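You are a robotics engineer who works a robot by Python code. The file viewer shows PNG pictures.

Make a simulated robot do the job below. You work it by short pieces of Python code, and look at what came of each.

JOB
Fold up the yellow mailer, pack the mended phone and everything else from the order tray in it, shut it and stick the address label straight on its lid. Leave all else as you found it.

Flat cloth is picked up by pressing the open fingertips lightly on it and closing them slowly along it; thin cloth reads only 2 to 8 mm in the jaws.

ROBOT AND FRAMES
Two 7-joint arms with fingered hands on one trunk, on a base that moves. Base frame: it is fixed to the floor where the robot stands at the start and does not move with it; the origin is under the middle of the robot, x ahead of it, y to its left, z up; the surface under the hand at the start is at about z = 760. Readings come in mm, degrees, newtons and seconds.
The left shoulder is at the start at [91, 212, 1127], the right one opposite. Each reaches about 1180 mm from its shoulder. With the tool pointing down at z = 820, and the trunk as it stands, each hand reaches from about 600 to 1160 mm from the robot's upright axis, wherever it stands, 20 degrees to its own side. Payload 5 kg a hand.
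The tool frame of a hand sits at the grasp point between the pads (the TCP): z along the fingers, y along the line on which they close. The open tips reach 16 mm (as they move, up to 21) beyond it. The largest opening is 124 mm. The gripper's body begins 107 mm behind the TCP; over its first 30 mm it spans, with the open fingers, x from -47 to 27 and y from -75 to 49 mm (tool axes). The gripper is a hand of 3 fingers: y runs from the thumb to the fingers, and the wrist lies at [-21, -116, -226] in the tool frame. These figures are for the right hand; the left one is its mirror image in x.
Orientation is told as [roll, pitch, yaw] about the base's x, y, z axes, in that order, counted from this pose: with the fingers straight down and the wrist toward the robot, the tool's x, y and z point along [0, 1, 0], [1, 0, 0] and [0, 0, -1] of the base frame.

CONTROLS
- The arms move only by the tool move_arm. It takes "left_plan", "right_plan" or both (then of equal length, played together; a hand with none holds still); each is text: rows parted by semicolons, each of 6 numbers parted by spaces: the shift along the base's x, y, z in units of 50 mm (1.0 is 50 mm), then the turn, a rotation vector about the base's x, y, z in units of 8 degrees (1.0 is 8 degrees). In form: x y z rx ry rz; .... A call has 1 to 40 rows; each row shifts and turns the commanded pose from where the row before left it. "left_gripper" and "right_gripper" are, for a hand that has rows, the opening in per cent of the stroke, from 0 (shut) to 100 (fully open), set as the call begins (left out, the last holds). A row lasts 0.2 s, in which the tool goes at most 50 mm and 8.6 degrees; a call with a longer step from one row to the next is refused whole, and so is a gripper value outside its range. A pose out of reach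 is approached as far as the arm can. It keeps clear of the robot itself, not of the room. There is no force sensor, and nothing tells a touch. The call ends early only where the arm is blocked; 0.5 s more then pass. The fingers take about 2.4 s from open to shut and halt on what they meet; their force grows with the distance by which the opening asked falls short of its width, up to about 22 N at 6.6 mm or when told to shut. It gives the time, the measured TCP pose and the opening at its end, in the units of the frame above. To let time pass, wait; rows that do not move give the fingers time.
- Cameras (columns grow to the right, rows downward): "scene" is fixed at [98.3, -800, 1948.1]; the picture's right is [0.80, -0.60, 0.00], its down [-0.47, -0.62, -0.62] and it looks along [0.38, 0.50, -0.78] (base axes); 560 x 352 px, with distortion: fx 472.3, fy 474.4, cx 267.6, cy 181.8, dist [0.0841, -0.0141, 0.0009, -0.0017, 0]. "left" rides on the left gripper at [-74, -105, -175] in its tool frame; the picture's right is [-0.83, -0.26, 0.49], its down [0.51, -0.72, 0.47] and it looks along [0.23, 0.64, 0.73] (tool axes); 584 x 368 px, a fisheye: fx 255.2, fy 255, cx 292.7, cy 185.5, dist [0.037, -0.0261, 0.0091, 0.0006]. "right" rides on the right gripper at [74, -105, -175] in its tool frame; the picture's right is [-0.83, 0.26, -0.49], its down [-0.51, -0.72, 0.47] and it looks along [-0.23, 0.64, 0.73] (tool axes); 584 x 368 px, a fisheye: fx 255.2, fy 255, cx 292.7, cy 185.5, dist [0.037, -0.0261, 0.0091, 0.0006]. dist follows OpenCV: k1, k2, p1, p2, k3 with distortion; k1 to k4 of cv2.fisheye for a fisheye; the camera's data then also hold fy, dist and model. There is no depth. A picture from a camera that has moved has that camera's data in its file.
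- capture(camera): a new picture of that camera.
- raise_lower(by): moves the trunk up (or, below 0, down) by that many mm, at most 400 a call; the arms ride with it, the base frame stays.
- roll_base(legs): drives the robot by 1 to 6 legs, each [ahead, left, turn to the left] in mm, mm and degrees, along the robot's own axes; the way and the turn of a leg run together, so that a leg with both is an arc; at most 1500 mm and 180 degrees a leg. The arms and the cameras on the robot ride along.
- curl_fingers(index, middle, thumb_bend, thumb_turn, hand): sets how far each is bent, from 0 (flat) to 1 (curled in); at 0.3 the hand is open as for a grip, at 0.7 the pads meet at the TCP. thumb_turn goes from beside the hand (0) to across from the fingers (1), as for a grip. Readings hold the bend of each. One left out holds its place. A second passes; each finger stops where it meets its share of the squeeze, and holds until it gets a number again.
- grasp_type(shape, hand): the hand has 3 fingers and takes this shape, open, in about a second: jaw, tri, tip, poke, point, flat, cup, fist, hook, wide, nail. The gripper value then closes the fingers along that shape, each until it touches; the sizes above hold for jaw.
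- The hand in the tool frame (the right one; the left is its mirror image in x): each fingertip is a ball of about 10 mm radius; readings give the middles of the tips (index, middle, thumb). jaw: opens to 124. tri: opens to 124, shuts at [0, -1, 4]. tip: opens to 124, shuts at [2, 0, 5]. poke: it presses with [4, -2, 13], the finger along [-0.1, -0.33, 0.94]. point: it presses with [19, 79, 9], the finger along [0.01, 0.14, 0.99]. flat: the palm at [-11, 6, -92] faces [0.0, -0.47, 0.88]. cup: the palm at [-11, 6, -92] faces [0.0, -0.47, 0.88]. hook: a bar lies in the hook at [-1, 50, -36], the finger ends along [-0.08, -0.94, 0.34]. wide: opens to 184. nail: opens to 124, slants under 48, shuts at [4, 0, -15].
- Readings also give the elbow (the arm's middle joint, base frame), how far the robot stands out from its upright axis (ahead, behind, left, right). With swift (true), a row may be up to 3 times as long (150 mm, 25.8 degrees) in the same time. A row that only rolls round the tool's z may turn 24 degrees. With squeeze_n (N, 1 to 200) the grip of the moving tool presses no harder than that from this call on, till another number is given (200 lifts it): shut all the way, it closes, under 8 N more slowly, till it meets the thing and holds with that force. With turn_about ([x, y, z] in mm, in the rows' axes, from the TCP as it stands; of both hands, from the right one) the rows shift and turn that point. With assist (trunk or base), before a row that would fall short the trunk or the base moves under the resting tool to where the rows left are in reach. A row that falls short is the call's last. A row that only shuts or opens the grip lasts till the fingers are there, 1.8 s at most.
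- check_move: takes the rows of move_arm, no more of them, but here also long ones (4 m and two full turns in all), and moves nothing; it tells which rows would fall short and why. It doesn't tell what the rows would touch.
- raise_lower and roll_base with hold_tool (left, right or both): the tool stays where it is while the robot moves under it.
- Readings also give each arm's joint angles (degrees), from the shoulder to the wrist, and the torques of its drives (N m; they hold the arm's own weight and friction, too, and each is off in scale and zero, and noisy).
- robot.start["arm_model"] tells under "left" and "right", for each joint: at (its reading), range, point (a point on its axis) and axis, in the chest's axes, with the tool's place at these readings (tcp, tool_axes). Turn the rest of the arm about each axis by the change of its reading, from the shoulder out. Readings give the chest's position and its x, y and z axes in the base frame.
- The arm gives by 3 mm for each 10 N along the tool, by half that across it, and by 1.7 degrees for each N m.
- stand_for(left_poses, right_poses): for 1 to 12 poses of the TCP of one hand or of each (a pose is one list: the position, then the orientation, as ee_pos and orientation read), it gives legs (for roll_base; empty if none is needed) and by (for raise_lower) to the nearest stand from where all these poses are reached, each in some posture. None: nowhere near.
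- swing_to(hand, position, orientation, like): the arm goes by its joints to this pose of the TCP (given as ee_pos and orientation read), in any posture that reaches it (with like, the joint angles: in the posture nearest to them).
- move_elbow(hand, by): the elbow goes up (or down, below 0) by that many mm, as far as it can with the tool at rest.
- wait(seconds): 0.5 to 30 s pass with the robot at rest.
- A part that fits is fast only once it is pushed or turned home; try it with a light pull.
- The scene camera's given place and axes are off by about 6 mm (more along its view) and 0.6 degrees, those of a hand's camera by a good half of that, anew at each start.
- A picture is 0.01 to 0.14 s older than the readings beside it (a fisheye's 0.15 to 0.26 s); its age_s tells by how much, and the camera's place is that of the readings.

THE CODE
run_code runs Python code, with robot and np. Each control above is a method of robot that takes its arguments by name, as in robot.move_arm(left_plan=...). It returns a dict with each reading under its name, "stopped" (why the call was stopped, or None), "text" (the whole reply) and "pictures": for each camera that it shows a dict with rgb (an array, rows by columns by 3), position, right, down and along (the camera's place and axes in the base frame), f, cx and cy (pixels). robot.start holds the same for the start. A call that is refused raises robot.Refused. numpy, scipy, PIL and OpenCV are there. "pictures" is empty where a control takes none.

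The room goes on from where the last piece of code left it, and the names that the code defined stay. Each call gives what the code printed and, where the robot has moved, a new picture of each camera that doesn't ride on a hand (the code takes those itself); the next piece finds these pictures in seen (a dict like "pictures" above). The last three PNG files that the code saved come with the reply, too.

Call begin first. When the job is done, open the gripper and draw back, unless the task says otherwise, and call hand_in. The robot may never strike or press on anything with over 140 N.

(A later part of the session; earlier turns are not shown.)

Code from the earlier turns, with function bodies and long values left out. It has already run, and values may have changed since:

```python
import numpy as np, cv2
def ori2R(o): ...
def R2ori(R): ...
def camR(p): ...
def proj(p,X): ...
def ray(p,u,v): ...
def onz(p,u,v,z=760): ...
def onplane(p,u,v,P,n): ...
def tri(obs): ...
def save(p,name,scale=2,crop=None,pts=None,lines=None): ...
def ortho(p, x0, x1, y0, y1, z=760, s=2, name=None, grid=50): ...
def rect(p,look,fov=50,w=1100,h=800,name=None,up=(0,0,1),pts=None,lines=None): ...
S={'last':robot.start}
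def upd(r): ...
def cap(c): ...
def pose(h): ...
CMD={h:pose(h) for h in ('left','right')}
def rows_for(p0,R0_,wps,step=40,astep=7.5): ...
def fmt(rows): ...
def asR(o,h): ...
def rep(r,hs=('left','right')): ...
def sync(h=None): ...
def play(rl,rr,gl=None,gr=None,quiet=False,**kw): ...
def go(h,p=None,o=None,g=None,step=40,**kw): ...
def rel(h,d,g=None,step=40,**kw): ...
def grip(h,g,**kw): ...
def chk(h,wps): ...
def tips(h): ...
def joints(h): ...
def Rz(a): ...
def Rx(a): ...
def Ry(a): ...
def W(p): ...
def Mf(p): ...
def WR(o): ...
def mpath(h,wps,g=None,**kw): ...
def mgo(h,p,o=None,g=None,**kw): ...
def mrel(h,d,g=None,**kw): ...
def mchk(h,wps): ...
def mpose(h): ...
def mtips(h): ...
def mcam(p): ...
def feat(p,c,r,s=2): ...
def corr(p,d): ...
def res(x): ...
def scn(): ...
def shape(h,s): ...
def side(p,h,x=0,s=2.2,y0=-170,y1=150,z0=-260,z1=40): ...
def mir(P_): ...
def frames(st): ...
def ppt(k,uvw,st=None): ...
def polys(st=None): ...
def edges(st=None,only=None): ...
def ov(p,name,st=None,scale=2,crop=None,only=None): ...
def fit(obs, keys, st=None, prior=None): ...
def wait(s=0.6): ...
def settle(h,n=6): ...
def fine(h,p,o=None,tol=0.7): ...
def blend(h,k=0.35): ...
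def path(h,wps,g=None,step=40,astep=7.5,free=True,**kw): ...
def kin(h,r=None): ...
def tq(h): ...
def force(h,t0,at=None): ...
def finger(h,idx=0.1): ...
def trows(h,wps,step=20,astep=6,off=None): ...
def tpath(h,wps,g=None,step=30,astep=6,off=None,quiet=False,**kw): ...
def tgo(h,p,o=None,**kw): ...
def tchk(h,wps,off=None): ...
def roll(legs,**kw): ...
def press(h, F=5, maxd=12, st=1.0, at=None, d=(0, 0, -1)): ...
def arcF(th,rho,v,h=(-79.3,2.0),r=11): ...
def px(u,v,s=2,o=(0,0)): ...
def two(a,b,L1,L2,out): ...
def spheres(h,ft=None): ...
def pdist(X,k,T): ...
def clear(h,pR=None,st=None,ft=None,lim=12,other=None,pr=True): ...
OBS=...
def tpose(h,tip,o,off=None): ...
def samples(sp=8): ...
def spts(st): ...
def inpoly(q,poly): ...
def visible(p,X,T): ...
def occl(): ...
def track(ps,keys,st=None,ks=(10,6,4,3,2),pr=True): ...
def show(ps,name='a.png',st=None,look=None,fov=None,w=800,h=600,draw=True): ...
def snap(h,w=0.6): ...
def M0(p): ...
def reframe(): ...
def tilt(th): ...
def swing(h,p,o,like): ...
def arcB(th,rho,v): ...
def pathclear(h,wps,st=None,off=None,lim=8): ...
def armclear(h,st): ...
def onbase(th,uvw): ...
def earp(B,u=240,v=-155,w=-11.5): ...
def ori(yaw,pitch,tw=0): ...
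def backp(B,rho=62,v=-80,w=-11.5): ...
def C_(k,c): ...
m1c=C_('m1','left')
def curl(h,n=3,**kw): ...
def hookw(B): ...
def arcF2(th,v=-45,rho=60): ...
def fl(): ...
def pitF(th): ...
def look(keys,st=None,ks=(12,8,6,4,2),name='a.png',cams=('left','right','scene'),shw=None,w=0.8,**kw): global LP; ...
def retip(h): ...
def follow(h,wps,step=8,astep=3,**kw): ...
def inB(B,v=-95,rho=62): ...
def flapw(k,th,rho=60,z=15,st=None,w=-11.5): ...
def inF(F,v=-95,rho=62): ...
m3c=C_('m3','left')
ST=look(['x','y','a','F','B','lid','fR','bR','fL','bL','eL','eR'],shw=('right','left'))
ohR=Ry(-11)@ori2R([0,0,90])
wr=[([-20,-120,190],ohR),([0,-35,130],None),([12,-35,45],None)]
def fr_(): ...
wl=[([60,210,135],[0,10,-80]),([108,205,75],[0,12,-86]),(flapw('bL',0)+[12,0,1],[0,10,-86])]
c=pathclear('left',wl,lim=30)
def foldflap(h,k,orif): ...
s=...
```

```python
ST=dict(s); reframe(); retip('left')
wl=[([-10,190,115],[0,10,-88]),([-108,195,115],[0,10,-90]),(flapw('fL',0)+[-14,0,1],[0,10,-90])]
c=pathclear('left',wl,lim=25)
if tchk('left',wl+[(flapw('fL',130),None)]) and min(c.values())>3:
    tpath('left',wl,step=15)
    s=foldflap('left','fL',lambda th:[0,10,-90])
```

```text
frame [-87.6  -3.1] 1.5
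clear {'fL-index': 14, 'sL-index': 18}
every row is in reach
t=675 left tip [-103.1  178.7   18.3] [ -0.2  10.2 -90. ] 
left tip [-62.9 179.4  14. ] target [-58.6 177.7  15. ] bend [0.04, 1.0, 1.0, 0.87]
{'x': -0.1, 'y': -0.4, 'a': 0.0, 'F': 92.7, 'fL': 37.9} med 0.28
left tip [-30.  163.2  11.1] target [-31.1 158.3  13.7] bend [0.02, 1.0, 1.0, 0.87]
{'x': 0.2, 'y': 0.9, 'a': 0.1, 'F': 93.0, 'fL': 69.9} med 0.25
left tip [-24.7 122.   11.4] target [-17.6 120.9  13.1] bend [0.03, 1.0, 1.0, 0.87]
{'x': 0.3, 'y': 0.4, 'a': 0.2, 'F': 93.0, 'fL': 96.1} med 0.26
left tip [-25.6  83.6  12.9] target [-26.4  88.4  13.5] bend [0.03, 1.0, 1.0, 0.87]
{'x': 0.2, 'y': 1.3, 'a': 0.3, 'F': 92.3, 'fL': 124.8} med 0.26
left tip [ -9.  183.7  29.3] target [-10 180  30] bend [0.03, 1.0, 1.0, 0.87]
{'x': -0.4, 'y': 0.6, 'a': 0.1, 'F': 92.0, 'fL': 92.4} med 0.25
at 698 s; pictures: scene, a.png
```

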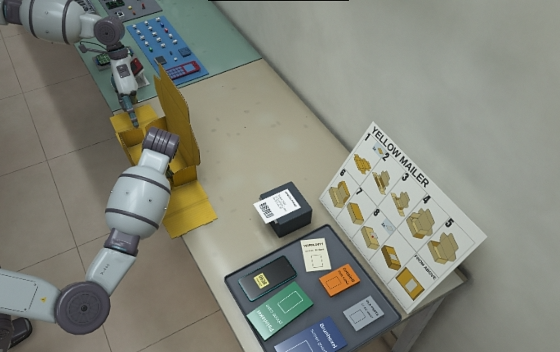

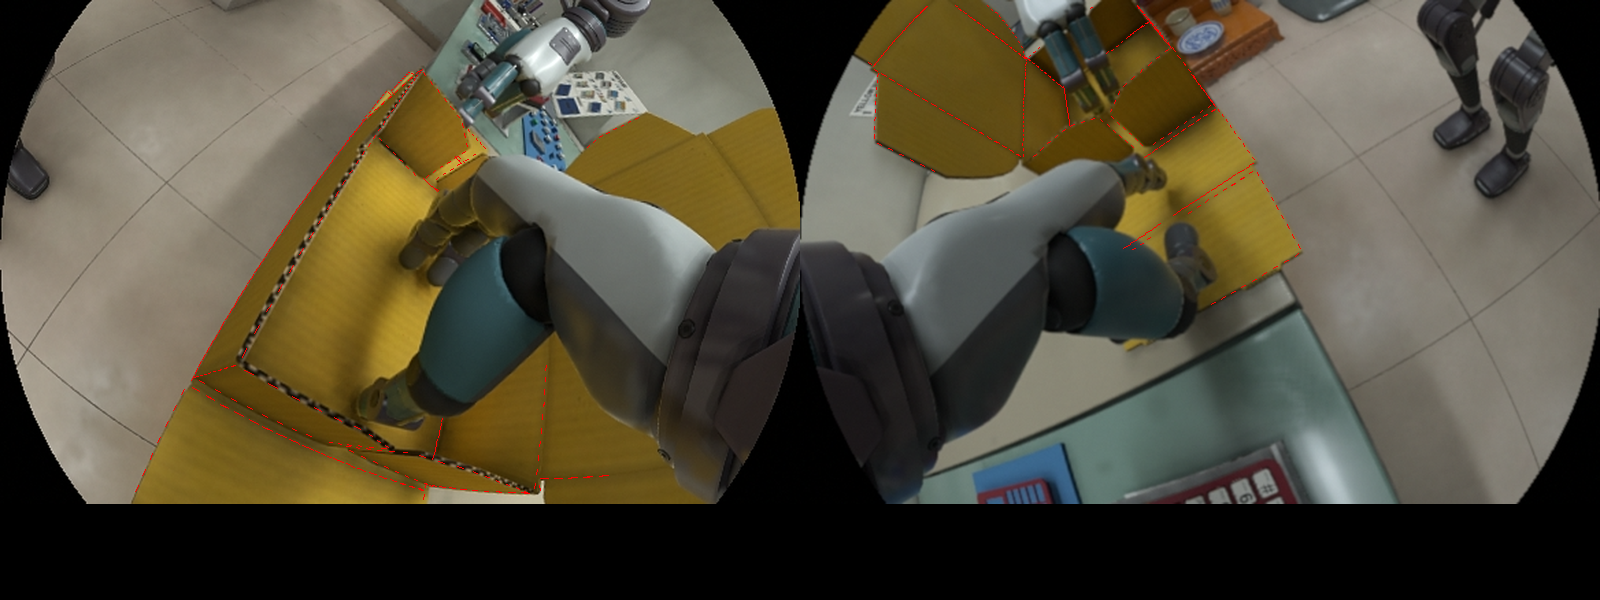

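```python
ST=dict(s); reframe(); retip('left')
def sidew(k,th,u,rho=62,w=-11.5):
    sg=1 if k=='L' else -1
    return ppt('s'+k,(u,sg*(124+rho),w),dict(ST,**{'s'+k:th}))
def sideplan(k):
    sg=1 if k=='L' else -1
    pre=[([-40,200*sg,120],[0,0,-70*sg]),([-130,230*sg,90],[0,-20,-45*sg]),([-115,210*sg,-16],[0,-32,-35*sg]),(sidew(k,0,-70,w=-16),None)]
    arc=[(sidew(k,th,u,rho),[0,pit,-y*sg]) for th,u,rho,pit,y in ((8,-70,62,-32,35),(20,-66,62,-32,38),(35,-55,62,-28,42),(50,-42,62,-24,48),(65,-30,62,-20,52),(80,-20,62,-15,56),(93,-15,62,-12,58))]
    return pre,arc,(8,20,35,50,65,80,93)
pre,arc,ths=sideplan('L')
pathclear('left',pre,lim=15)
for w,th in zip(arc,ths): clear('left',tpose('left',*w),dict(ST,sL=th),lim=12)
tchk('left',pre+arc)
```

```text
frame [-88.   -2.5] 1.6
clear {'sL-index': 1, 'tL-index': 3, 'iL-index': 7, 'table-index': 7}
{'sL-index': -2, 'tL-index': 1, 'iL-index': 4, 'table-index': 7}
{'sL-index': 0, 'tL-index': 1, 'iL-index': 4, 'table-index': 6}
{'sL-index': 1, 'tL-index': 3, 'iL-index': 4}
{'sL-index': 1, 'tL-index': 6, 'iL-index': 8}
{'sL-index': 1, 'tL-index': 7, 'iL-index': 11}
{'sL-index': 1, 'tL-index': 9}
{'fL-index': 4, 'sL-index': 0, 'tL-index': 9}
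every row is in reach
at 698 s; pictures: scene
```

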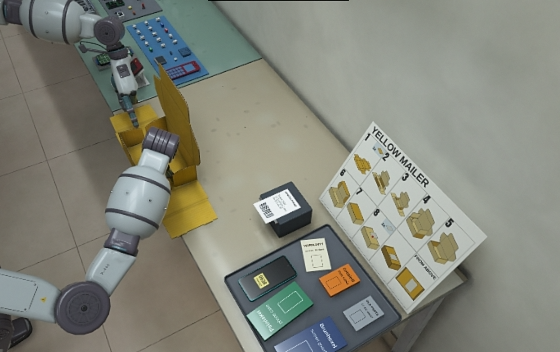

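```python
def sideplan(k,rho=56):
    sg=1 if k=='L' else -1
    pre=[([-40,200*sg,120],[0,0,-70*sg]),([-130,225*sg,90],[0,-20,-45*sg]),([-115,205*sg,-17],[0,-32,-30*sg]),(sidew(k,0,-70,rho,w=-17),None)]
    arc=[(sidew(k,th,u,rho),[0,pit,-y*sg]) for th,u,pit,y in ((8,-70,-32,30),(20,-67,-32,34),(35,-55,-28,40),(50,-42,-24,48),(65,-30,-20,52),(80,-20,-15,56),(93,-15,-12,58))]
    return pre,arc
pre,arc=sideplan('L')
tpath('left',pre[:3],step=20); retip('left'); tpath('left',pre[3:],step=8)
follow('left',arc[:4],step=6); print(fr_())
s=look(['x','y','a','sL','iL','B'],dict(ST,sL=46),shw=('right','left'))
```

```text
t=703 left tip [-113.1  204.4  -19.7] [  0.1 -31.7 -30.1] 
t=705 left tip [-70.8 179.9 -17.6] [  0.1 -31.6 -30.1] 
left tip [-44.1 166.3  31.7] target [-42.  168.8  36.5] bend [0.03, 1.0, 0.99, 0.87]
[2.5 0.5 8.7]
{'x': 0.4, 'y': -0.4, 'a': -0.3, 'sL': 42.3, 'iL': 13.5, 'B': 88.0} med 0.26
at 710 s; pictures: scene, a.png
```

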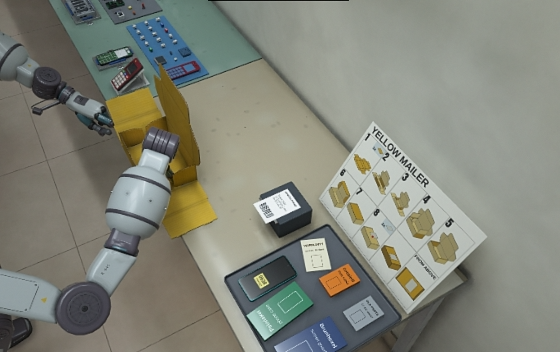

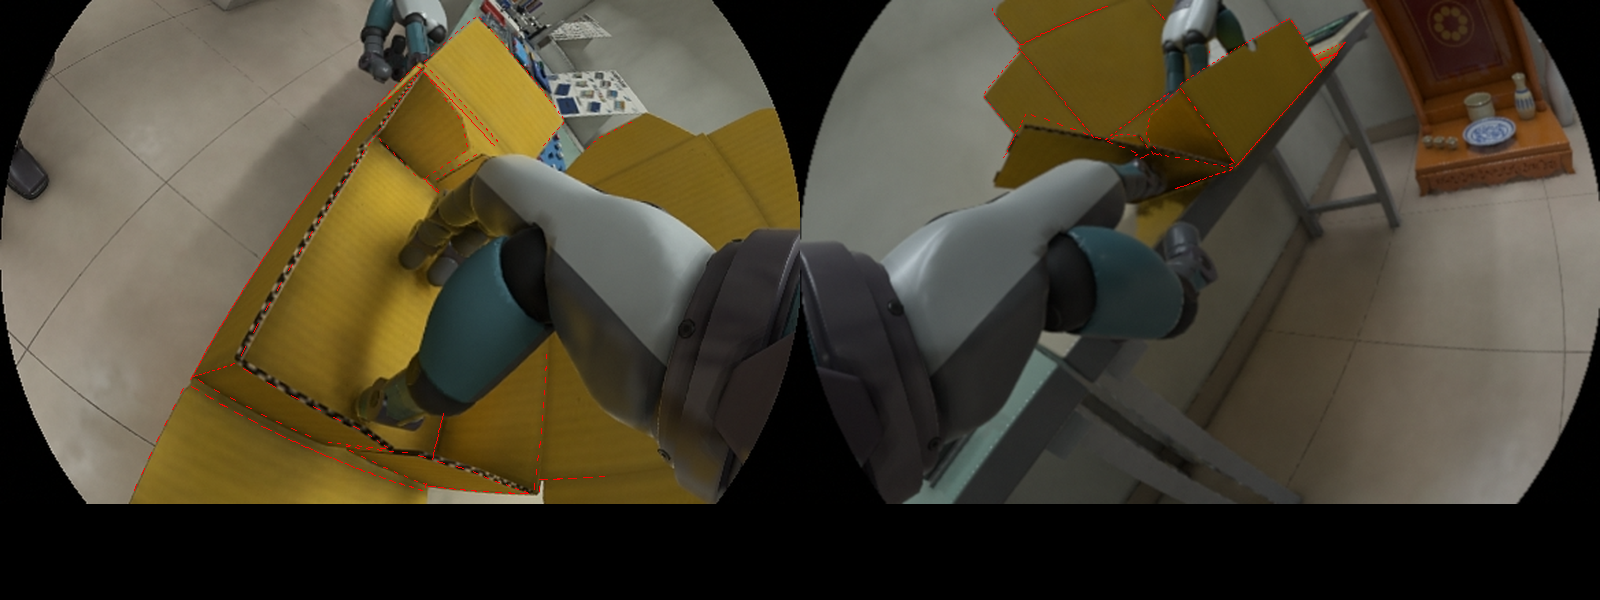

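```python
follow('left',arc[4:],step=6); follow('left',arc[6:],step=6); print(fr_())
s1=look(['x','y','a','sL','iL','B','fL','bL'],dict(ST,sL=89,iL=6),shw=('right','left'))
follow('left',[(sidew('L',70,-20,56),None),([-40,200,40],None)],step=8); blend('left')
tpath('left',[([-110,250,80],None)],step=20)
s=look(['x','y','a','sL','iL','B','fL','bL'],dict(s1,sL=60,iL=4),name='b.png',shw=('right','left'))
```

```text
left tip [-11.  138.4  46.3] target [-15.  132.6  57.5] bend [0.06, 1.0, 0.99, 0.87]
left tip [ -6.2 132.2  65.3] target [-15.  132.6  57.5] bend [0.0, 1.0, 0.99, 0.87]
[ 1.8 -1.2  9.5]
{'x': -0.9, 'y': -5.2, 'a': 0.9, 'sL': 92.2, 'iL': -4.0, 'B': 88.3, 'fL': 92.0, 'bL': 95.9} med 0.25
left tip [-37.6 199.8  38.9] target [-40 200  40] bend [0.0, 1.0, 0.99, 0.87]
t=721 left tip [-108.3  248.6   79.8] [  0.2 -12.1 -58.1] 
{'x': -1.9, 'y': -6.0, 'a': 1.4, 'sL': 54.6, 'iL': 13.6, 'B': 88.3, 'fL': 92.9, 'bL': 96.4} med 0.26
at 722 s; pictures: scene, a.png, b.png
```

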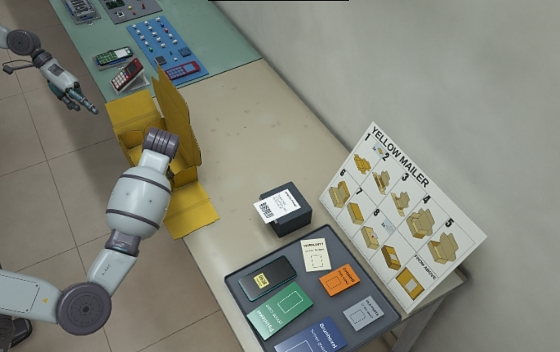

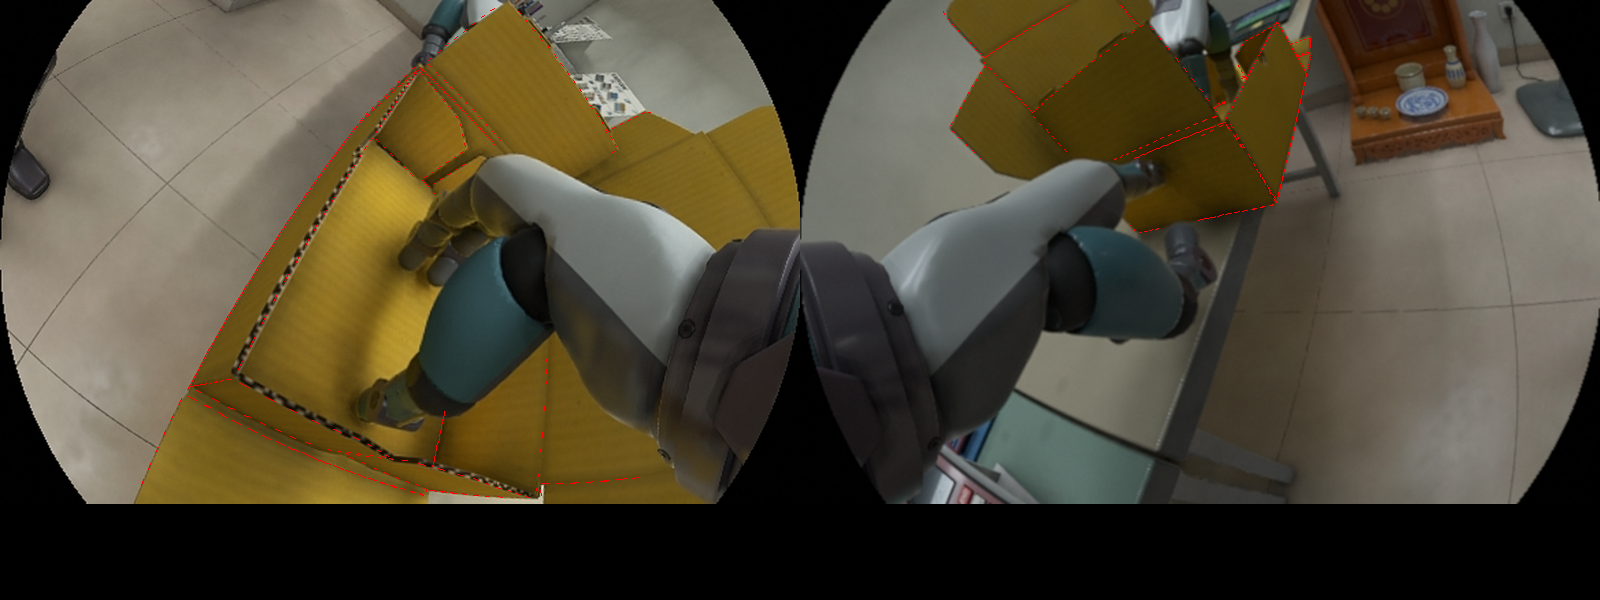

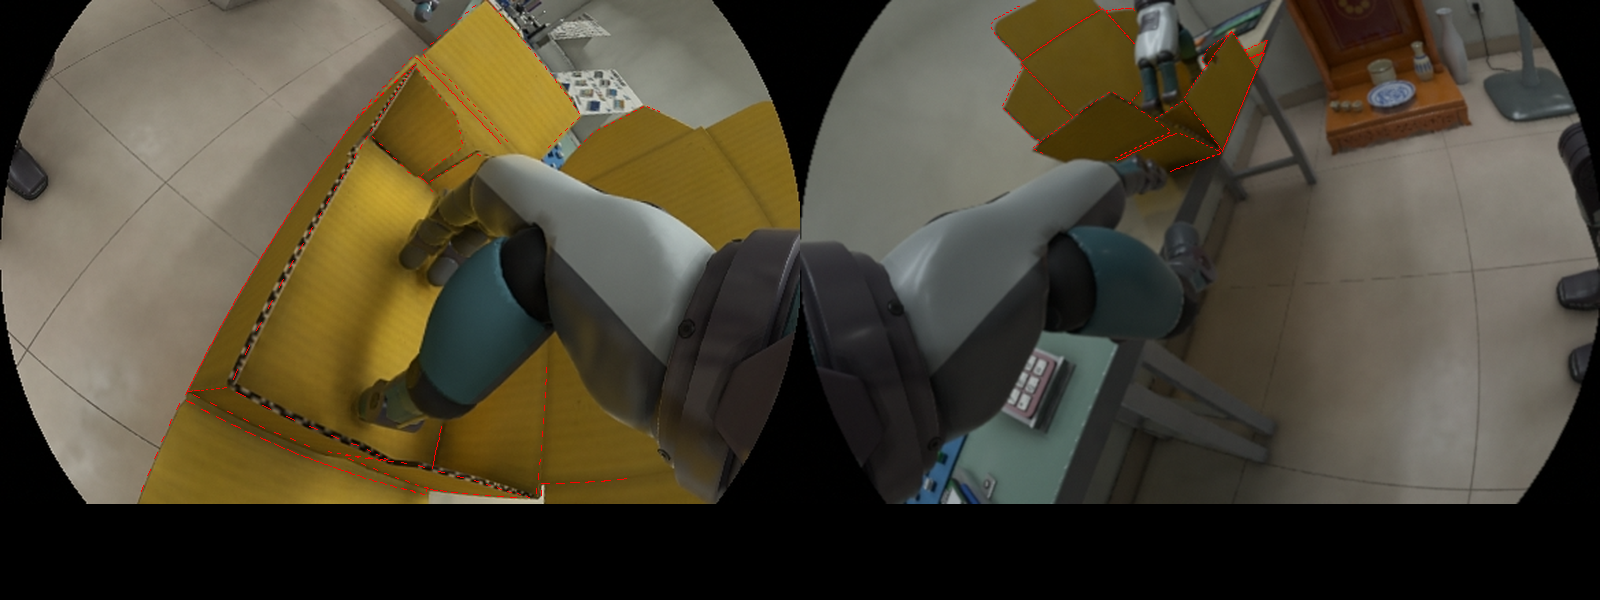

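```python
ST=dict(s); reframe()
tpath('left',[([-110,260,210],[0,-5,-65])]); shape('left','jaw')
mrel('right',[0,0,14],free=False); blend('right',1)
wr=[([5,-28,50],ohR),([-5,-30,150],None),([-90,-280,190],[0,0,60])]
pathclear('right',wr,off=[0,0,0],lim=10); mpath('right',wr,step=20)
finger('right',0.03); settle('left')
ohL=Ry(-11)@ori2R([0,0,-90])
wl=[([-30,150,250],ohL),([-5,30,160],None),([10,30,45],None)]
pathclear('left',wl,off=[0,0,0],lim=15); tchk('left',wl,off=[0,0,0])
```

```text
frame [-89.7  -8.5] 3.0
t=723 left tip [-110.5  261.3  210.8] [ -0.1  -5.3 -64.8] 
jaw [0.29, 0.33, 0.34, 0.97] [[-8.9, 73.4, 2.9], [15.0, 67.0, 5.0], [-1.8, -65.1, 3.6]] 113.5
t=724.6 stop=None | r [431.6, 173.3, 786.7] [-11.0, -0.2, 82.0] gap 85.1
clear {}
t=729.5 stop=None | r [301.3, -66.9, 950.8] [0.2, -0.3, 53.4] gap 85.1
point [0.26, 0.96, 1.0, 0.64] [[19.3, 82.4, -2.1], [-13.8, -9.8, -62.3], [23.7, 39.9, -33.0]] 0.0
right [0.28, 1.0, 1.0, 0.86] [[19.0, 77.6, -0.5], [-13.6, -9.4, -69.9], [22.8, 37.2, -31.4]] 0.0
right [0.03, 1.0, 1.0, 0.86] [[15.1, 115.0, -26.1], [-13.6, -9.4, -69.9], [22.8, 37.2, -31.4]] 63.0
left [0.3, 0.3, 0.3, 0.97] [[-9.6, 71.4, 4.4], [14.3, 71.7, 5.1], [-0.3, -72.3, 2.0]] 122.0
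clear {'bL-thumb': -2, 'fL-thumb': 5}
every row is in reach
at 736 s; pictures: scene
```

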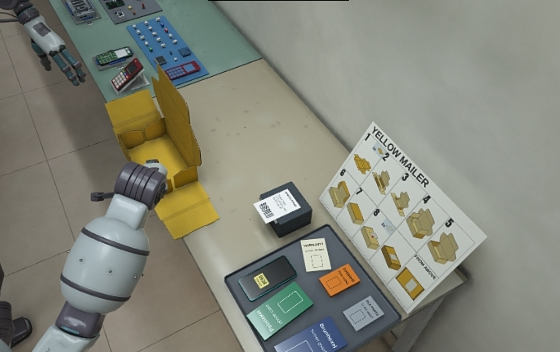

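```python
mpath('left',[([-30,150,250],ohL),([-5,38,160],None)],g=48); wait(1); mgo('left',[10,38,45],step=15); mgo('left',[10,38,28],step=8)
press('left',9,maxd=22,at=lambda:tips('left')[:2].mean(0))
ST=look(['x','y','a','sL','B','F','fR','bR'],shw=('right','left')); reframe(); retip('right')
pre,arc=sideplan('R',54); pre=pre[1:]
pathclear('right',pre,lim=12)
for w,th in zip(arc,ths): clear('right',tpose('right',*w),dict(ST,sR=th),lim=10)
tchk('right',pre+arc)
```

```text
t=738.7 stop=None | l [421.1, 239.6, 921.6] [11.0, 0.1, -96.8] gap 59.2
t=742.4 stop=None | l [438.1, 239.5, 802.4] [11.0, 0.1, -96.8] gap 59.2
t=743.3 stop=None | l [435.7, 238.6, 786.3] [11.0, 0.1, -96.8] gap 59.2
press left steps 9 f [-0.3  1.8  9.3] cmd [ 9.5 37.8 16.6] tips [[2.4, -0.4, 15.4], [26.3, -1.0, 21.0], [10.9, 79.4, 17.8]]
{'x': -1.6, 'y': 0.1, 'a': 0.1, 'sL': 59.5, 'B': 88.2, 'F': 92.0, 'fR': 91.2, 'bR': 92.6} med 0.24
frame [-91.3  -8.5] 3.1
clear {'sR-index': 3, 'tR-index': 10}
{'sR-index': -1, 'tR-index': 7}
{'sR-index': 0, 'tR-index': 6, 'iR-index': 10}
{'sR-index': 1, 'tR-index': 5, 'iR-index': 7}
{'sR-index': 0, 'tR-index': 9}
{'sR-index': 1}
{'sR-index': 1}
{'fR-index': 3, 'sR-index': 0}
every row is in reach
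at 749 s; pictures: scene, a.png
```

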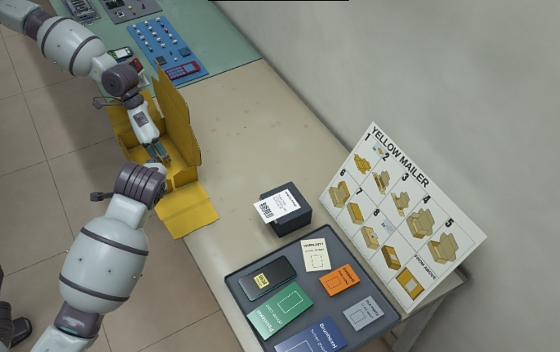

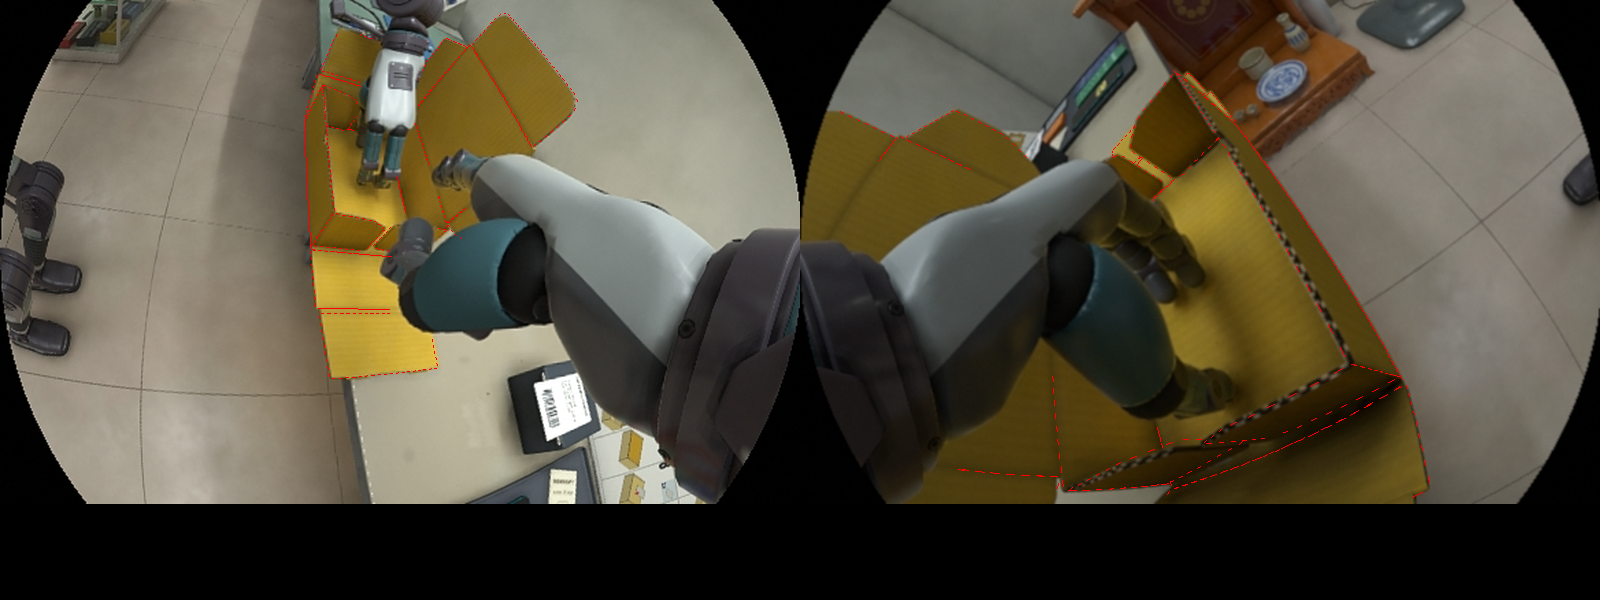

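```python
tpath('right',pre[:2],step=20); retip('right'); tpath('right',pre[2:],step=8)
follow('right',arc[:4],step=6)
s=look(['x','y','a','sR','iR'],dict(ST,sR=46),shw=('right','left'))
if s['sR']>35:
    follow('right',arc[4:],step=6); print(fl())
    s1=look(['x','y','a','sR','iR','B','fR','bR'],dict(ST,sR=89,iR=2),shw=('right','left'))
    follow('right',[(sidew('R',70,-20,56),None),([-40,-200,40],None)],step=8); blend('right')
    tpath('right',[([-80,-290,120],[0,-10,70])],step=20); shape('right','jaw')
    s=look(['x','y','a','sR','iR','B','fR','bR'],dict(s1,sR=60,iR=3),name='b.png',shw=('right','left'))
```

```text
t=752 right tip [-115.6 -207.   -12.6] [ -0.1 -32.   30.1] 
t=754 right tip [ -69.6 -178.3  -15.7] [ -0.1 -31.9  30.2] 
right tip [ -39.2 -169.8   40.6] target [ -42.  -167.5   35. ] bend [0.03, 1.0, 1.0, 0.86]
{'x': -0.4, 'y': 3.4, 'a': -0.7, 'sR': 52.7, 'iR': 14.4} med 0.25
right tip [  -6.9 -135.8   60.6] target [ -15.  -132.7   55.5] bend [0.06, 1.0, 1.0, 0.86]
[-0.2  2.5  8.8]
{'x': -0.8, 'y': 7.9, 'a': -1.9, 'sR': 90.9, 'iR': -0.7, 'B': 88.5, 'fR': 274.6, 'bR': 93.9} med 0.26
right tip [ -39.1 -201.2   39.4] target [ -40 -200   40] bend [0.03, 1.0, 1.0, 0.86]
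t=772 right tip [ -78.6 -290.2  122. ] [ -0.1 -10.1  69.7] 
jaw [0.29, 0.37, 0.32, 0.96] [[8.9, 72.6, 3.2], [-16.7, 60.1, 4.8], [2.5, -65.0, 4.0]] 113.1
{'x': -0.3, 'y': 5.5, 'a': -1.7, 'sR': 71.4, 'iR': -20.9, 'B': 88.5, 'fR': 253.3, 'bR': 92.0} med 0.25
at 773 s; pictures: scene, a.png, b.png
```

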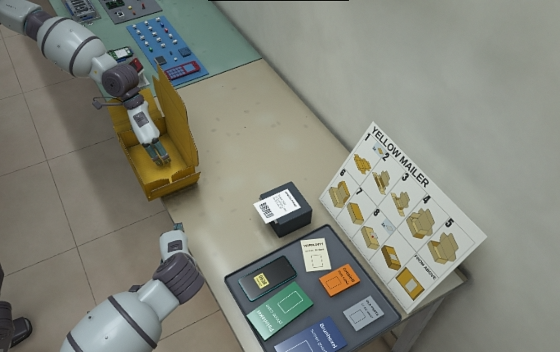

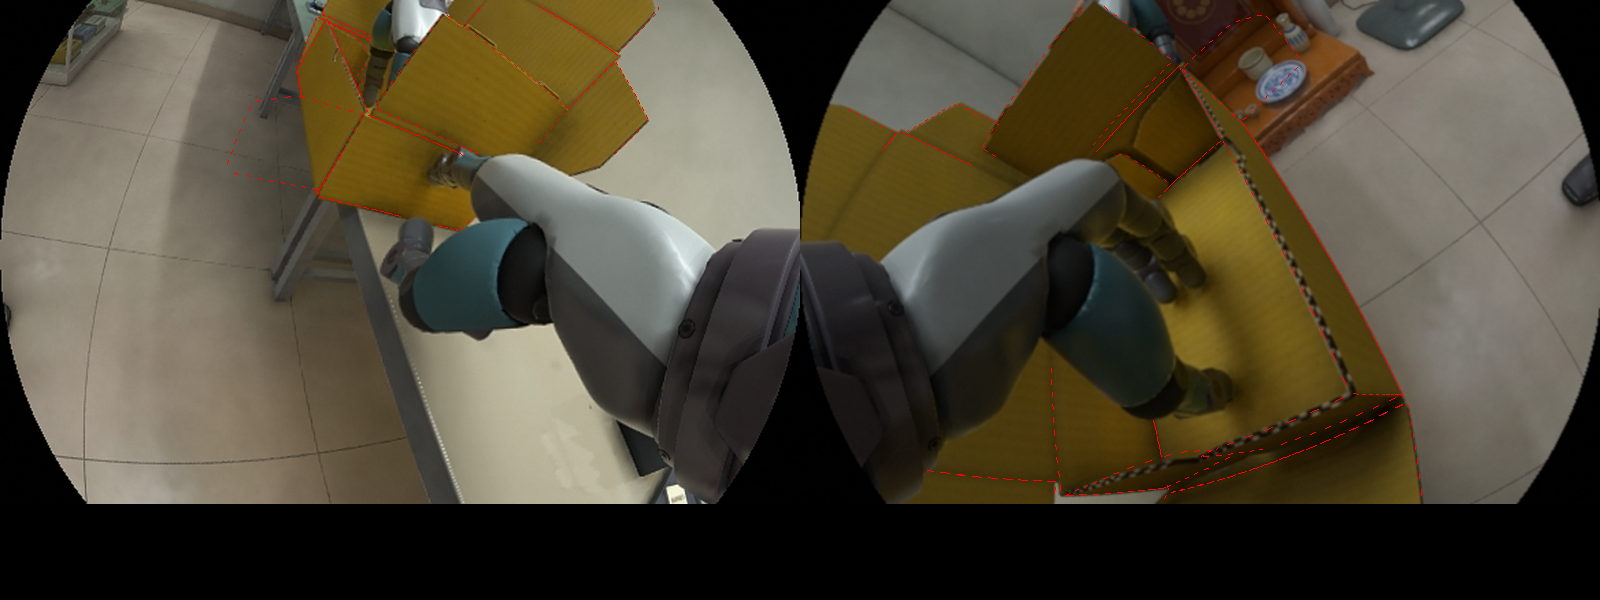

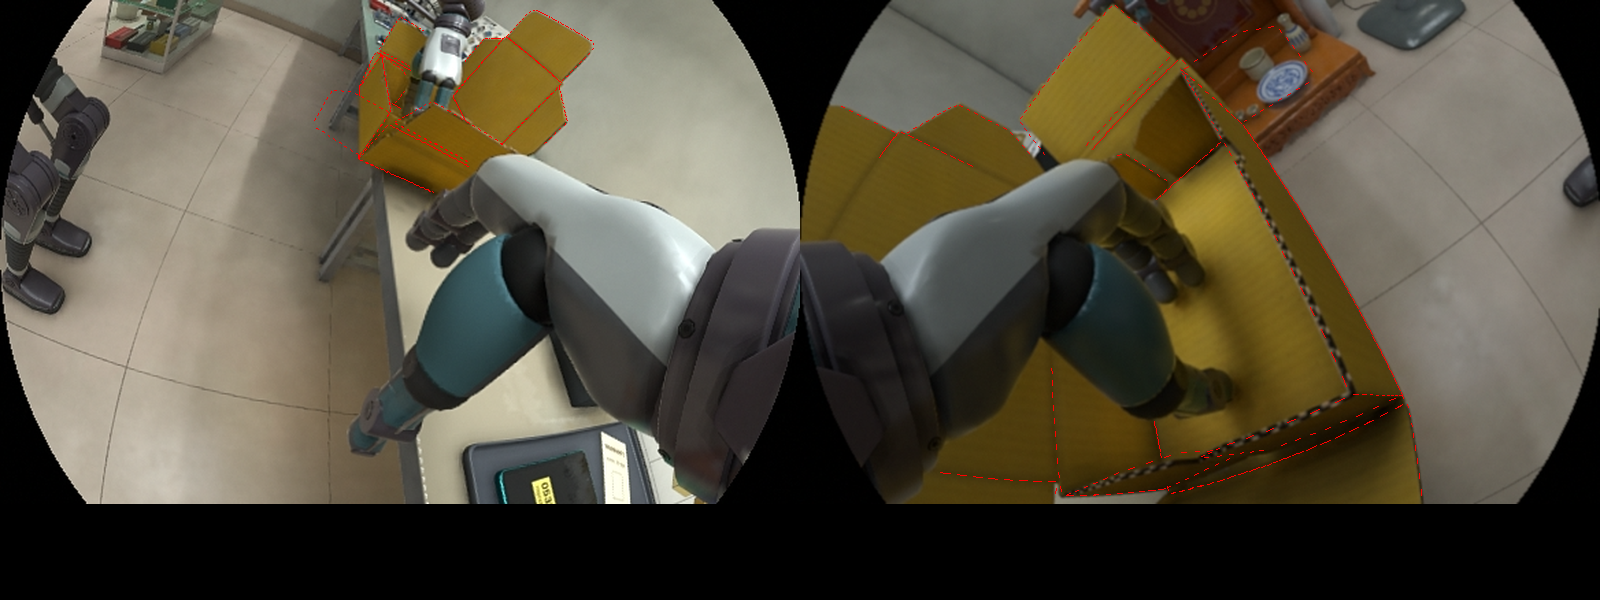

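```python
s.update(fR=92.,bR=92.,sR=60.,iR=2.)
ST=look(['x','y','a','sR','B','F'],s); reframe(); settle('right')
def jawtips(h,gap):
    y=gap/2+10.5; m=1 if h=='right' else -1; return [[9*m,y,5],[-15.5*m,y,5],[0,-y,4]]
def rollst(k,sw,phi): return dict(ST,**{'s'+k:sw,'t'+k:phi/2,'i'+k:phi/2})
def rollpose(k,sw,phi,tilt=None,zt=None,rho=54,u=-5,gap=None,st_=137):
    sg=1 if k=='L' else -1; st=rollst(k,sw,phi)
    Pf=ppt('i'+k,(u,sg*(208.5+rho),-11.5),st)
    if zt is not None:
        Pt=np.array([u,sg*st_,zt]); d=Pf-Pt; tilt=np.degrees(np.arctan2(d[2],-sg*d[1])); gap=np.linalg.norm(d)-21
    R=ori2R([0,-tilt,-90*sg]); p=Pf-R@np.array([0,gap/2+10.5,5])
    return dict(p=p,R=R,gap=gap,st=st,tilt=tilt,phi=phi,sw=sw)
def rollplan(k):
    return [rollpose(k,60,0,52,gap=62),rollpose(k,72,6,48,gap=62),rollpose(k,84,12,44,gap=62),rollpose(k,91,22,42,gap=62),rollpose(k,91,40,40,gap=62),rollpose(k,91,56,38,gap=62)]+\
      [rollpose(k,91,phi,zt=zt) for phi,zt in ((72,63),(90,60),(105,55),(120,48),(135,41),(150,35),(165,30),(180,27))]
RP=rollplan('R')
for w in RP:
    print(w['sw'],w['phi'],w['p'].round(),round(w['tilt']),round(w['gap']),end=' '); clear('right',(W(w['p']),WR(w['R'])),w['st'],ft=jawtips('right',w['gap']),lim=6)
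mchk('right',[(RP[0]['p']+[0,-50,0],RP[0]['R'])]+[(w['p'],w['R']) for w in RP]);
```

```text
{'x': -0.4, 'y': 5.4, 'a': -1.7, 'sR': 59.6, 'B': 88.5, 'F': 92.1} med 0.25
frame [-92.   -3.1] 1.3
right [0.31, 0.3, 0.3, 0.97] [[9.7, 71.0, 3.2], [-16.3, 70.5, 5.1], [-0.2, -71.8, 1.4]] 121.6
60 0 [  -5. -233.   86.] 52 62 {'iR-index': 0, 'iR-middle': 0}
72 6 [  -5. -204.  104.] 48 62 {'iR-index': 0, 'iR-middle': 0}
84 12 [  -5. -171.  115.] 44 62 {'iR-index': 0, 'iR-middle': 0}
91 22 [  -5. -145.  115.] 42 62 {'iR-index': 0, 'iR-middle': 0}
91 40 [  -5. -129.  111.] 40 62 {'iR-index': 0, 'iR-middle': 0}
91 56 [  -5. -116.  102.] 38 62 {'iR-index': 1, 'iR-middle': 1}
91 72 [  -5. -107.   91.] 36 61 {'sR-thumb': 3, 'iR-middle': 0, 'iR-index': 0}
91 90 [  -5. -102.   82.] 25 60 {'sR-thumb': 2, 'iR-index': 1, 'iR-middle': 1, 'other:middle-middle': 30}
91 105 [  -5. -101.   72.] 18 57 {'sR-thumb': 2, 'iR-index': 0, 'iR-middle': 0, 'other:middle-middle': 23}
91 120 [  -5. -102.   61.] 13 53 {'sR-thumb': 2, 'iR-index': 1, 'iR-middle': 1, 'other:middle-middle': 21}
91 135 [  -5. -105.   51.] 8 46 {'sR-thumb': 2, 'iR-index': 0, 'iR-middle': 0, 'other:middle-middle': 22}
91 150 [  -5. -109.   42.] 4 36 {'sR-thumb': 2, 'iR-index': 0, 'iR-middle': 0, 'other:middle-middle': 22}
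91 165 [  -5. -114.   35.] 0 24 {'sR-thumb': 2, 'iR-index': 1, 'iR-middle': 0, 'other:middle-middle': 26}
91 180 [  -5. -121.   31.] -4 11 {'fR-index': 1, 'bR-middle': 1, 'sR-thumb': 1, 'iR-middle': 1, 'iR-index': 1, 'other:middle-middle': 33}
every row is in reach
right fingertips at the last pose, as now bent (base frame): [[400.0, 161.0, 780.0], [425.0, 157.0, 779.0], [389.0, 19.0, 793.0]]
at 775 s; pictures: scene
```

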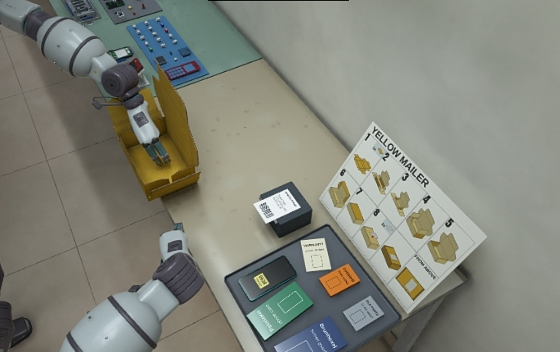

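```python
def dorow(h,w,step=7,**kw):
    g=float(np.clip(w['gap']/1.24,0,100)); mgo(h,w['p'],w['R'],g=g,step=step,astep=3,free=False,quiet=True,**kw)
    t=mtips(h); print(w['phi'],'gap',S['last'][h+'_finger_gap'],round(w['gap']),'tips',t.round().tolist(),S['last']['stopped'] or '')
w=RP[0]
mpath('right',[([-30,-320,120],w['R']),(w['p']+[0,-35,0],None)],g=50,step=20); wait(1)
for w in RP[:6]: dorow('right',w)
s=look(['x','y','a','sR','tR','iR','F'],w['st'],shw=('right','left'))
```

```text
t=777.9 stop=None | r [377.9, -54.6, 845.2] [-0.3, -51.7, 82.1] gap 61.9
0 gap 61.9 62 tips [[-13.0, -204.0, 115.0], [10.0, -203.0, 115.0], [-5.0, -256.0, 51.0]] 
6 gap 61.8 62 tips [[-13.0, -172.0, 130.0], [10.0, -172.0, 130.0], [-6.0, -228.0, 69.0]] 
12 gap 61.8 62 tips [[-12.0, -140.0, 139.0], [12.0, -140.0, 139.0], [-4.0, -200.0, 82.0]] 
22 gap 61.1 62 tips [[-14.0, -114.0, 138.0], [10.0, -111.0, 139.0], [-6.0, -174.0, 85.0]] 
40 gap 62.3 62 tips [[-14.0, -95.0, 134.0], [9.0, -94.0, 134.0], [-6.0, -159.0, 81.0]] 
56 gap 61.7 62 tips [[-14.0, -83.0, 124.0], [10.0, -83.0, 124.0], [-5.0, -149.0, 74.0]] 
{'x': 0.2, 'y': 0.2, 'a': 0.0, 'sR': 91.8, 'tR': 111.7, 'iR': -70.7, 'F': 92.2} med 0.26
at 787 s; pictures: scene, a.png
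```

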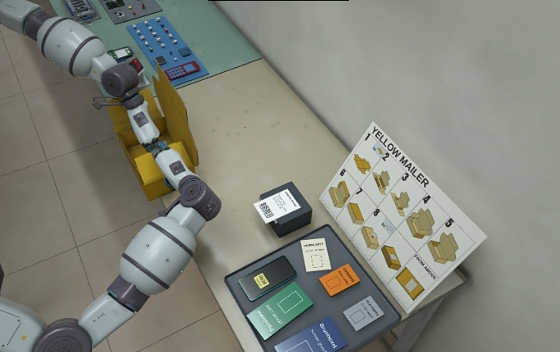

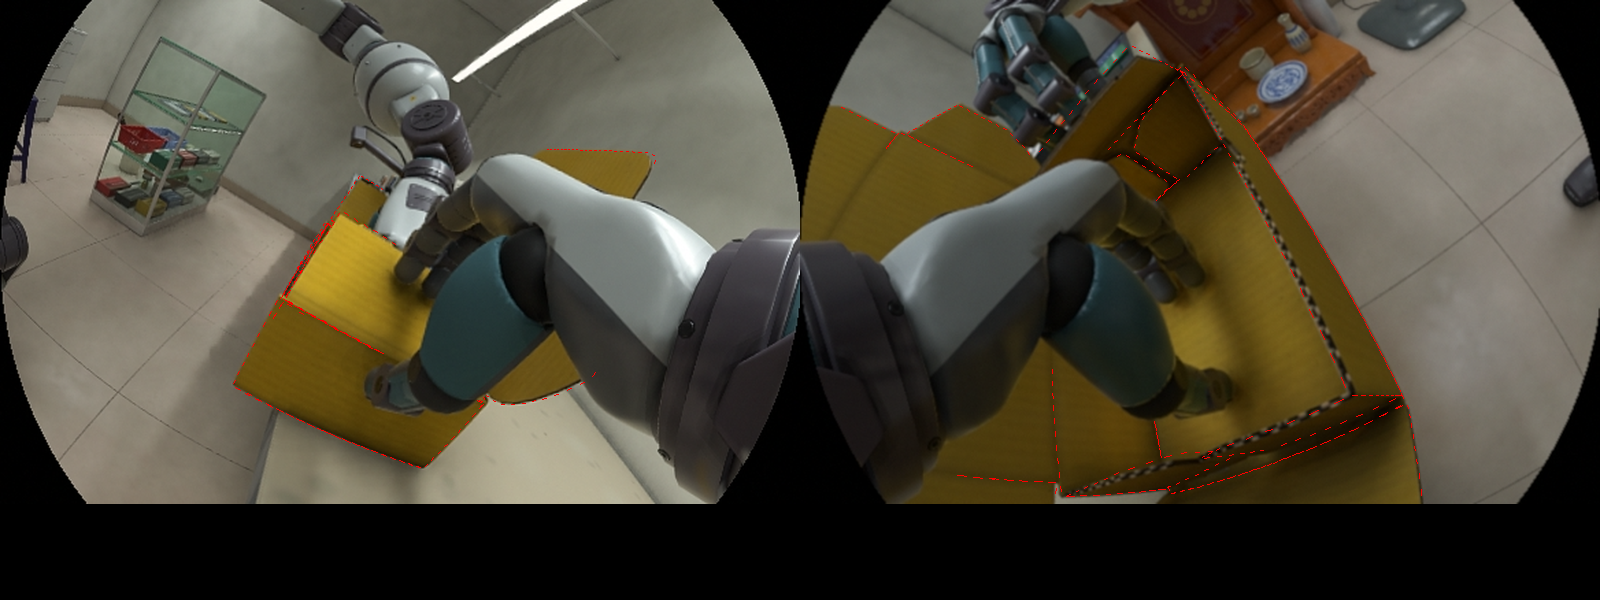

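```python
for w in RP[6:8]: dorow('right',w)
s=look(['x','y','a','sR','iR','F'],w['st'],ks=(6,4,2))
show([LP['right'],LP['left']],look=[-75,-85,78],fov=75,draw=False); print(fl())
```

```text
72 gap 61.3 61 tips [[-14.0, -72.0, 111.0], [9.0, -71.0, 111.0], [-5.0, -138.0, 64.0]] 
90 gap 60.3 60 tips [[-14.0, -64.0, 96.0], [10.0, -65.0, 96.0], [-6.0, -138.0, 62.0]] 
{'x': 0.4, 'y': 0.1, 'a': 0.1, 'sR': 92.1, 'iR': 43.5, 'F': 92.9} med 0.24
[-0.3  0.5  8.9]
at 790 s; pictures: scene, a.png
```

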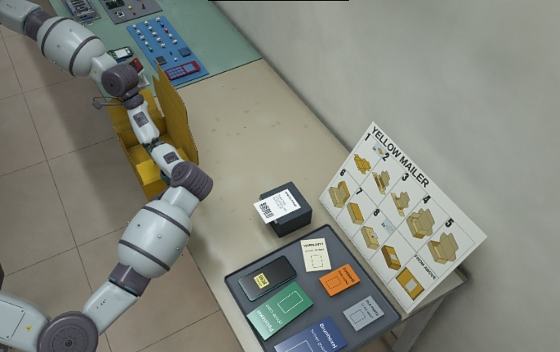

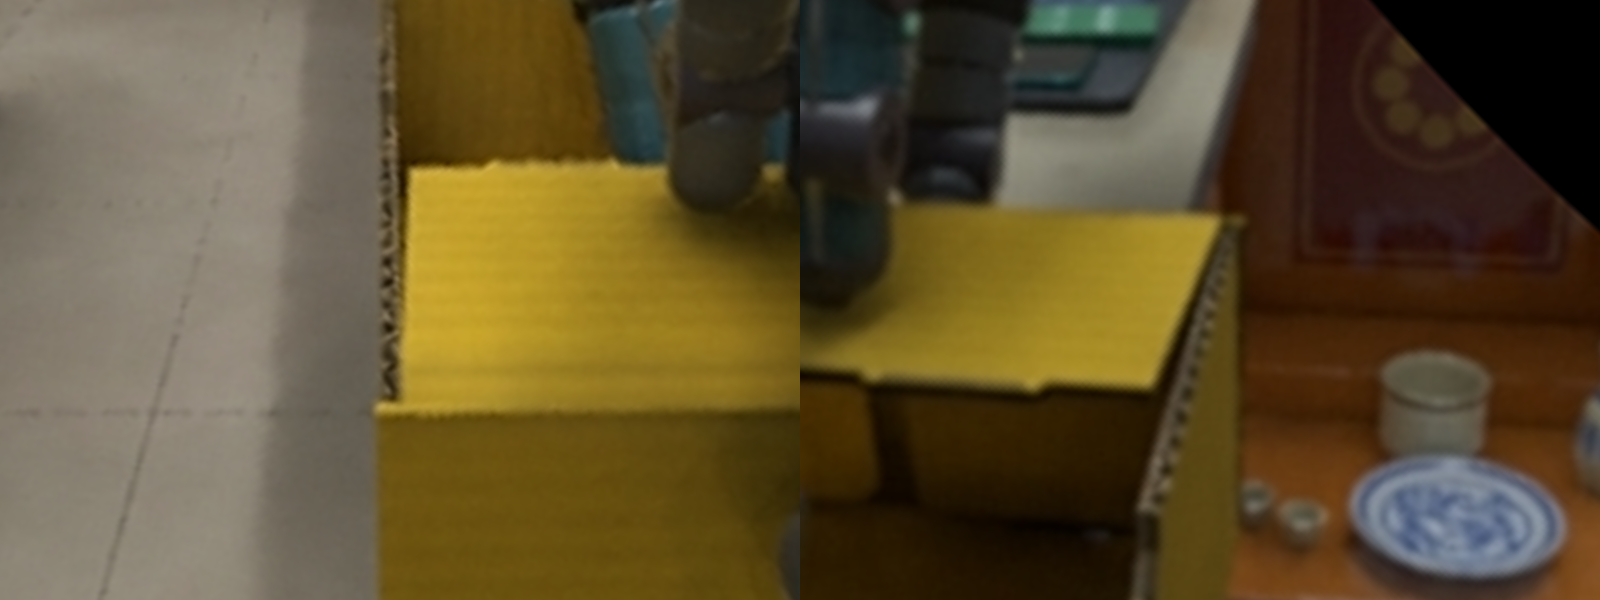

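```python
t0r=tq('right')
for w in RP[8:11]: dorow('right',w,step=5)
s=look(['x','y','a','sR','iR','F','B'],w['st'],ks=(8,6,4,2))
show([LP['right'],LP['left']],look=[-45,-85,60],fov=110,st=s); print(fl(),pose('right')[0]-CMD['right'][0])
```

```text
105 gap 57.3 57 tips [[-14.0, -62.0, 79.0], [10.0, -62.0, 79.0], [-6.0, -139.0, 56.0]] 
120 gap 48.3 53 tips [[-13.0, -71.0, 62.0], [10.0, -69.0, 62.0], [-3.0, -136.0, 50.0]] 
135 gap 43.6 46 tips [[-12.0, -74.0, 51.0], [11.0, -74.0, 52.0], [-5.0, -134.0, 44.0]] 
{'x': 0.3, 'y': 0.0, 'a': 0.0, 'sR': 89.9, 'iR': 65.6, 'F': 91.9, 'B': 88.5} med 0.24
[ 0.4 -0.5  7.8] [ 0.67848409 -0.55820281 -0.00643377]
at 794 s; pictures: scene, a.png
```

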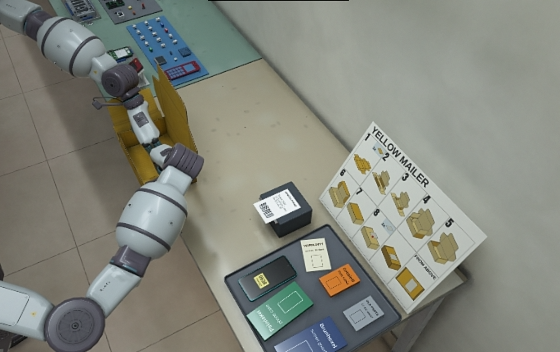

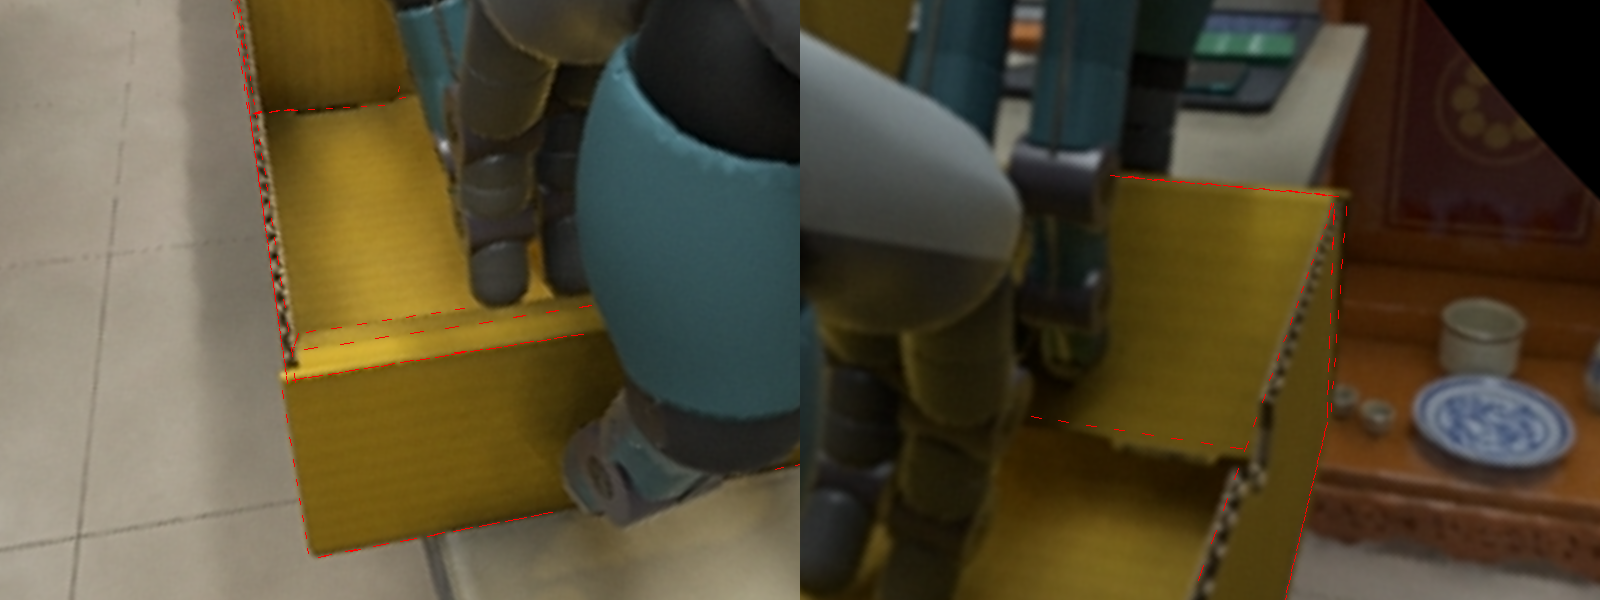

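```python
for w in RP[11:]: dorow('right',w,step=4); wait(0.6); print(S['last']['right_finger_gap'])
s=look(['x','y','a','sR','iR','F','B'],w['st'],ks=(8,6,4,2))
show([LP['right'],LP['left']],look=[-45,-110,30],fov=90,st=s,draw=False); print(fl(),pose('right')[0]-CMD['right'][0],mtips('right'))
```

```text
150 gap 39.1 36 tips [[-12.0, -81.0, 39.0], [11.0, -80.0, 40.0], [-6.0, -135.0, 36.0]] 
33.5
165 gap 27.2 24 tips [[-13.0, -93.0, 36.0], [12.0, -94.0, 35.0], [-5.0, -133.0, 37.0]] 
26.1
  err right [1.7 5.8 7.2]
180 gap 25.3 11 tips [[-14.0, -94.0, 33.0], [10.0, -94.0, 33.0], [-5.0, -133.0, 37.0]] 
25.3
{'x': 0.2, 'y': -0.4, 'a': 0.1, 'sR': 89.2, 'iR': 96.2, 'F': 92.0, 'B': 88.7} med 0.26
[ 0.7 -1.6  7.3] [1.69378736 5.58576182 7.27245177] [[ -13.4  -94.4   32.8]
 [  10.1  -94.3   33.4]
 [  -4.6 -133.4   37.3]]
at 800 s; pictures: scene, a.png
```

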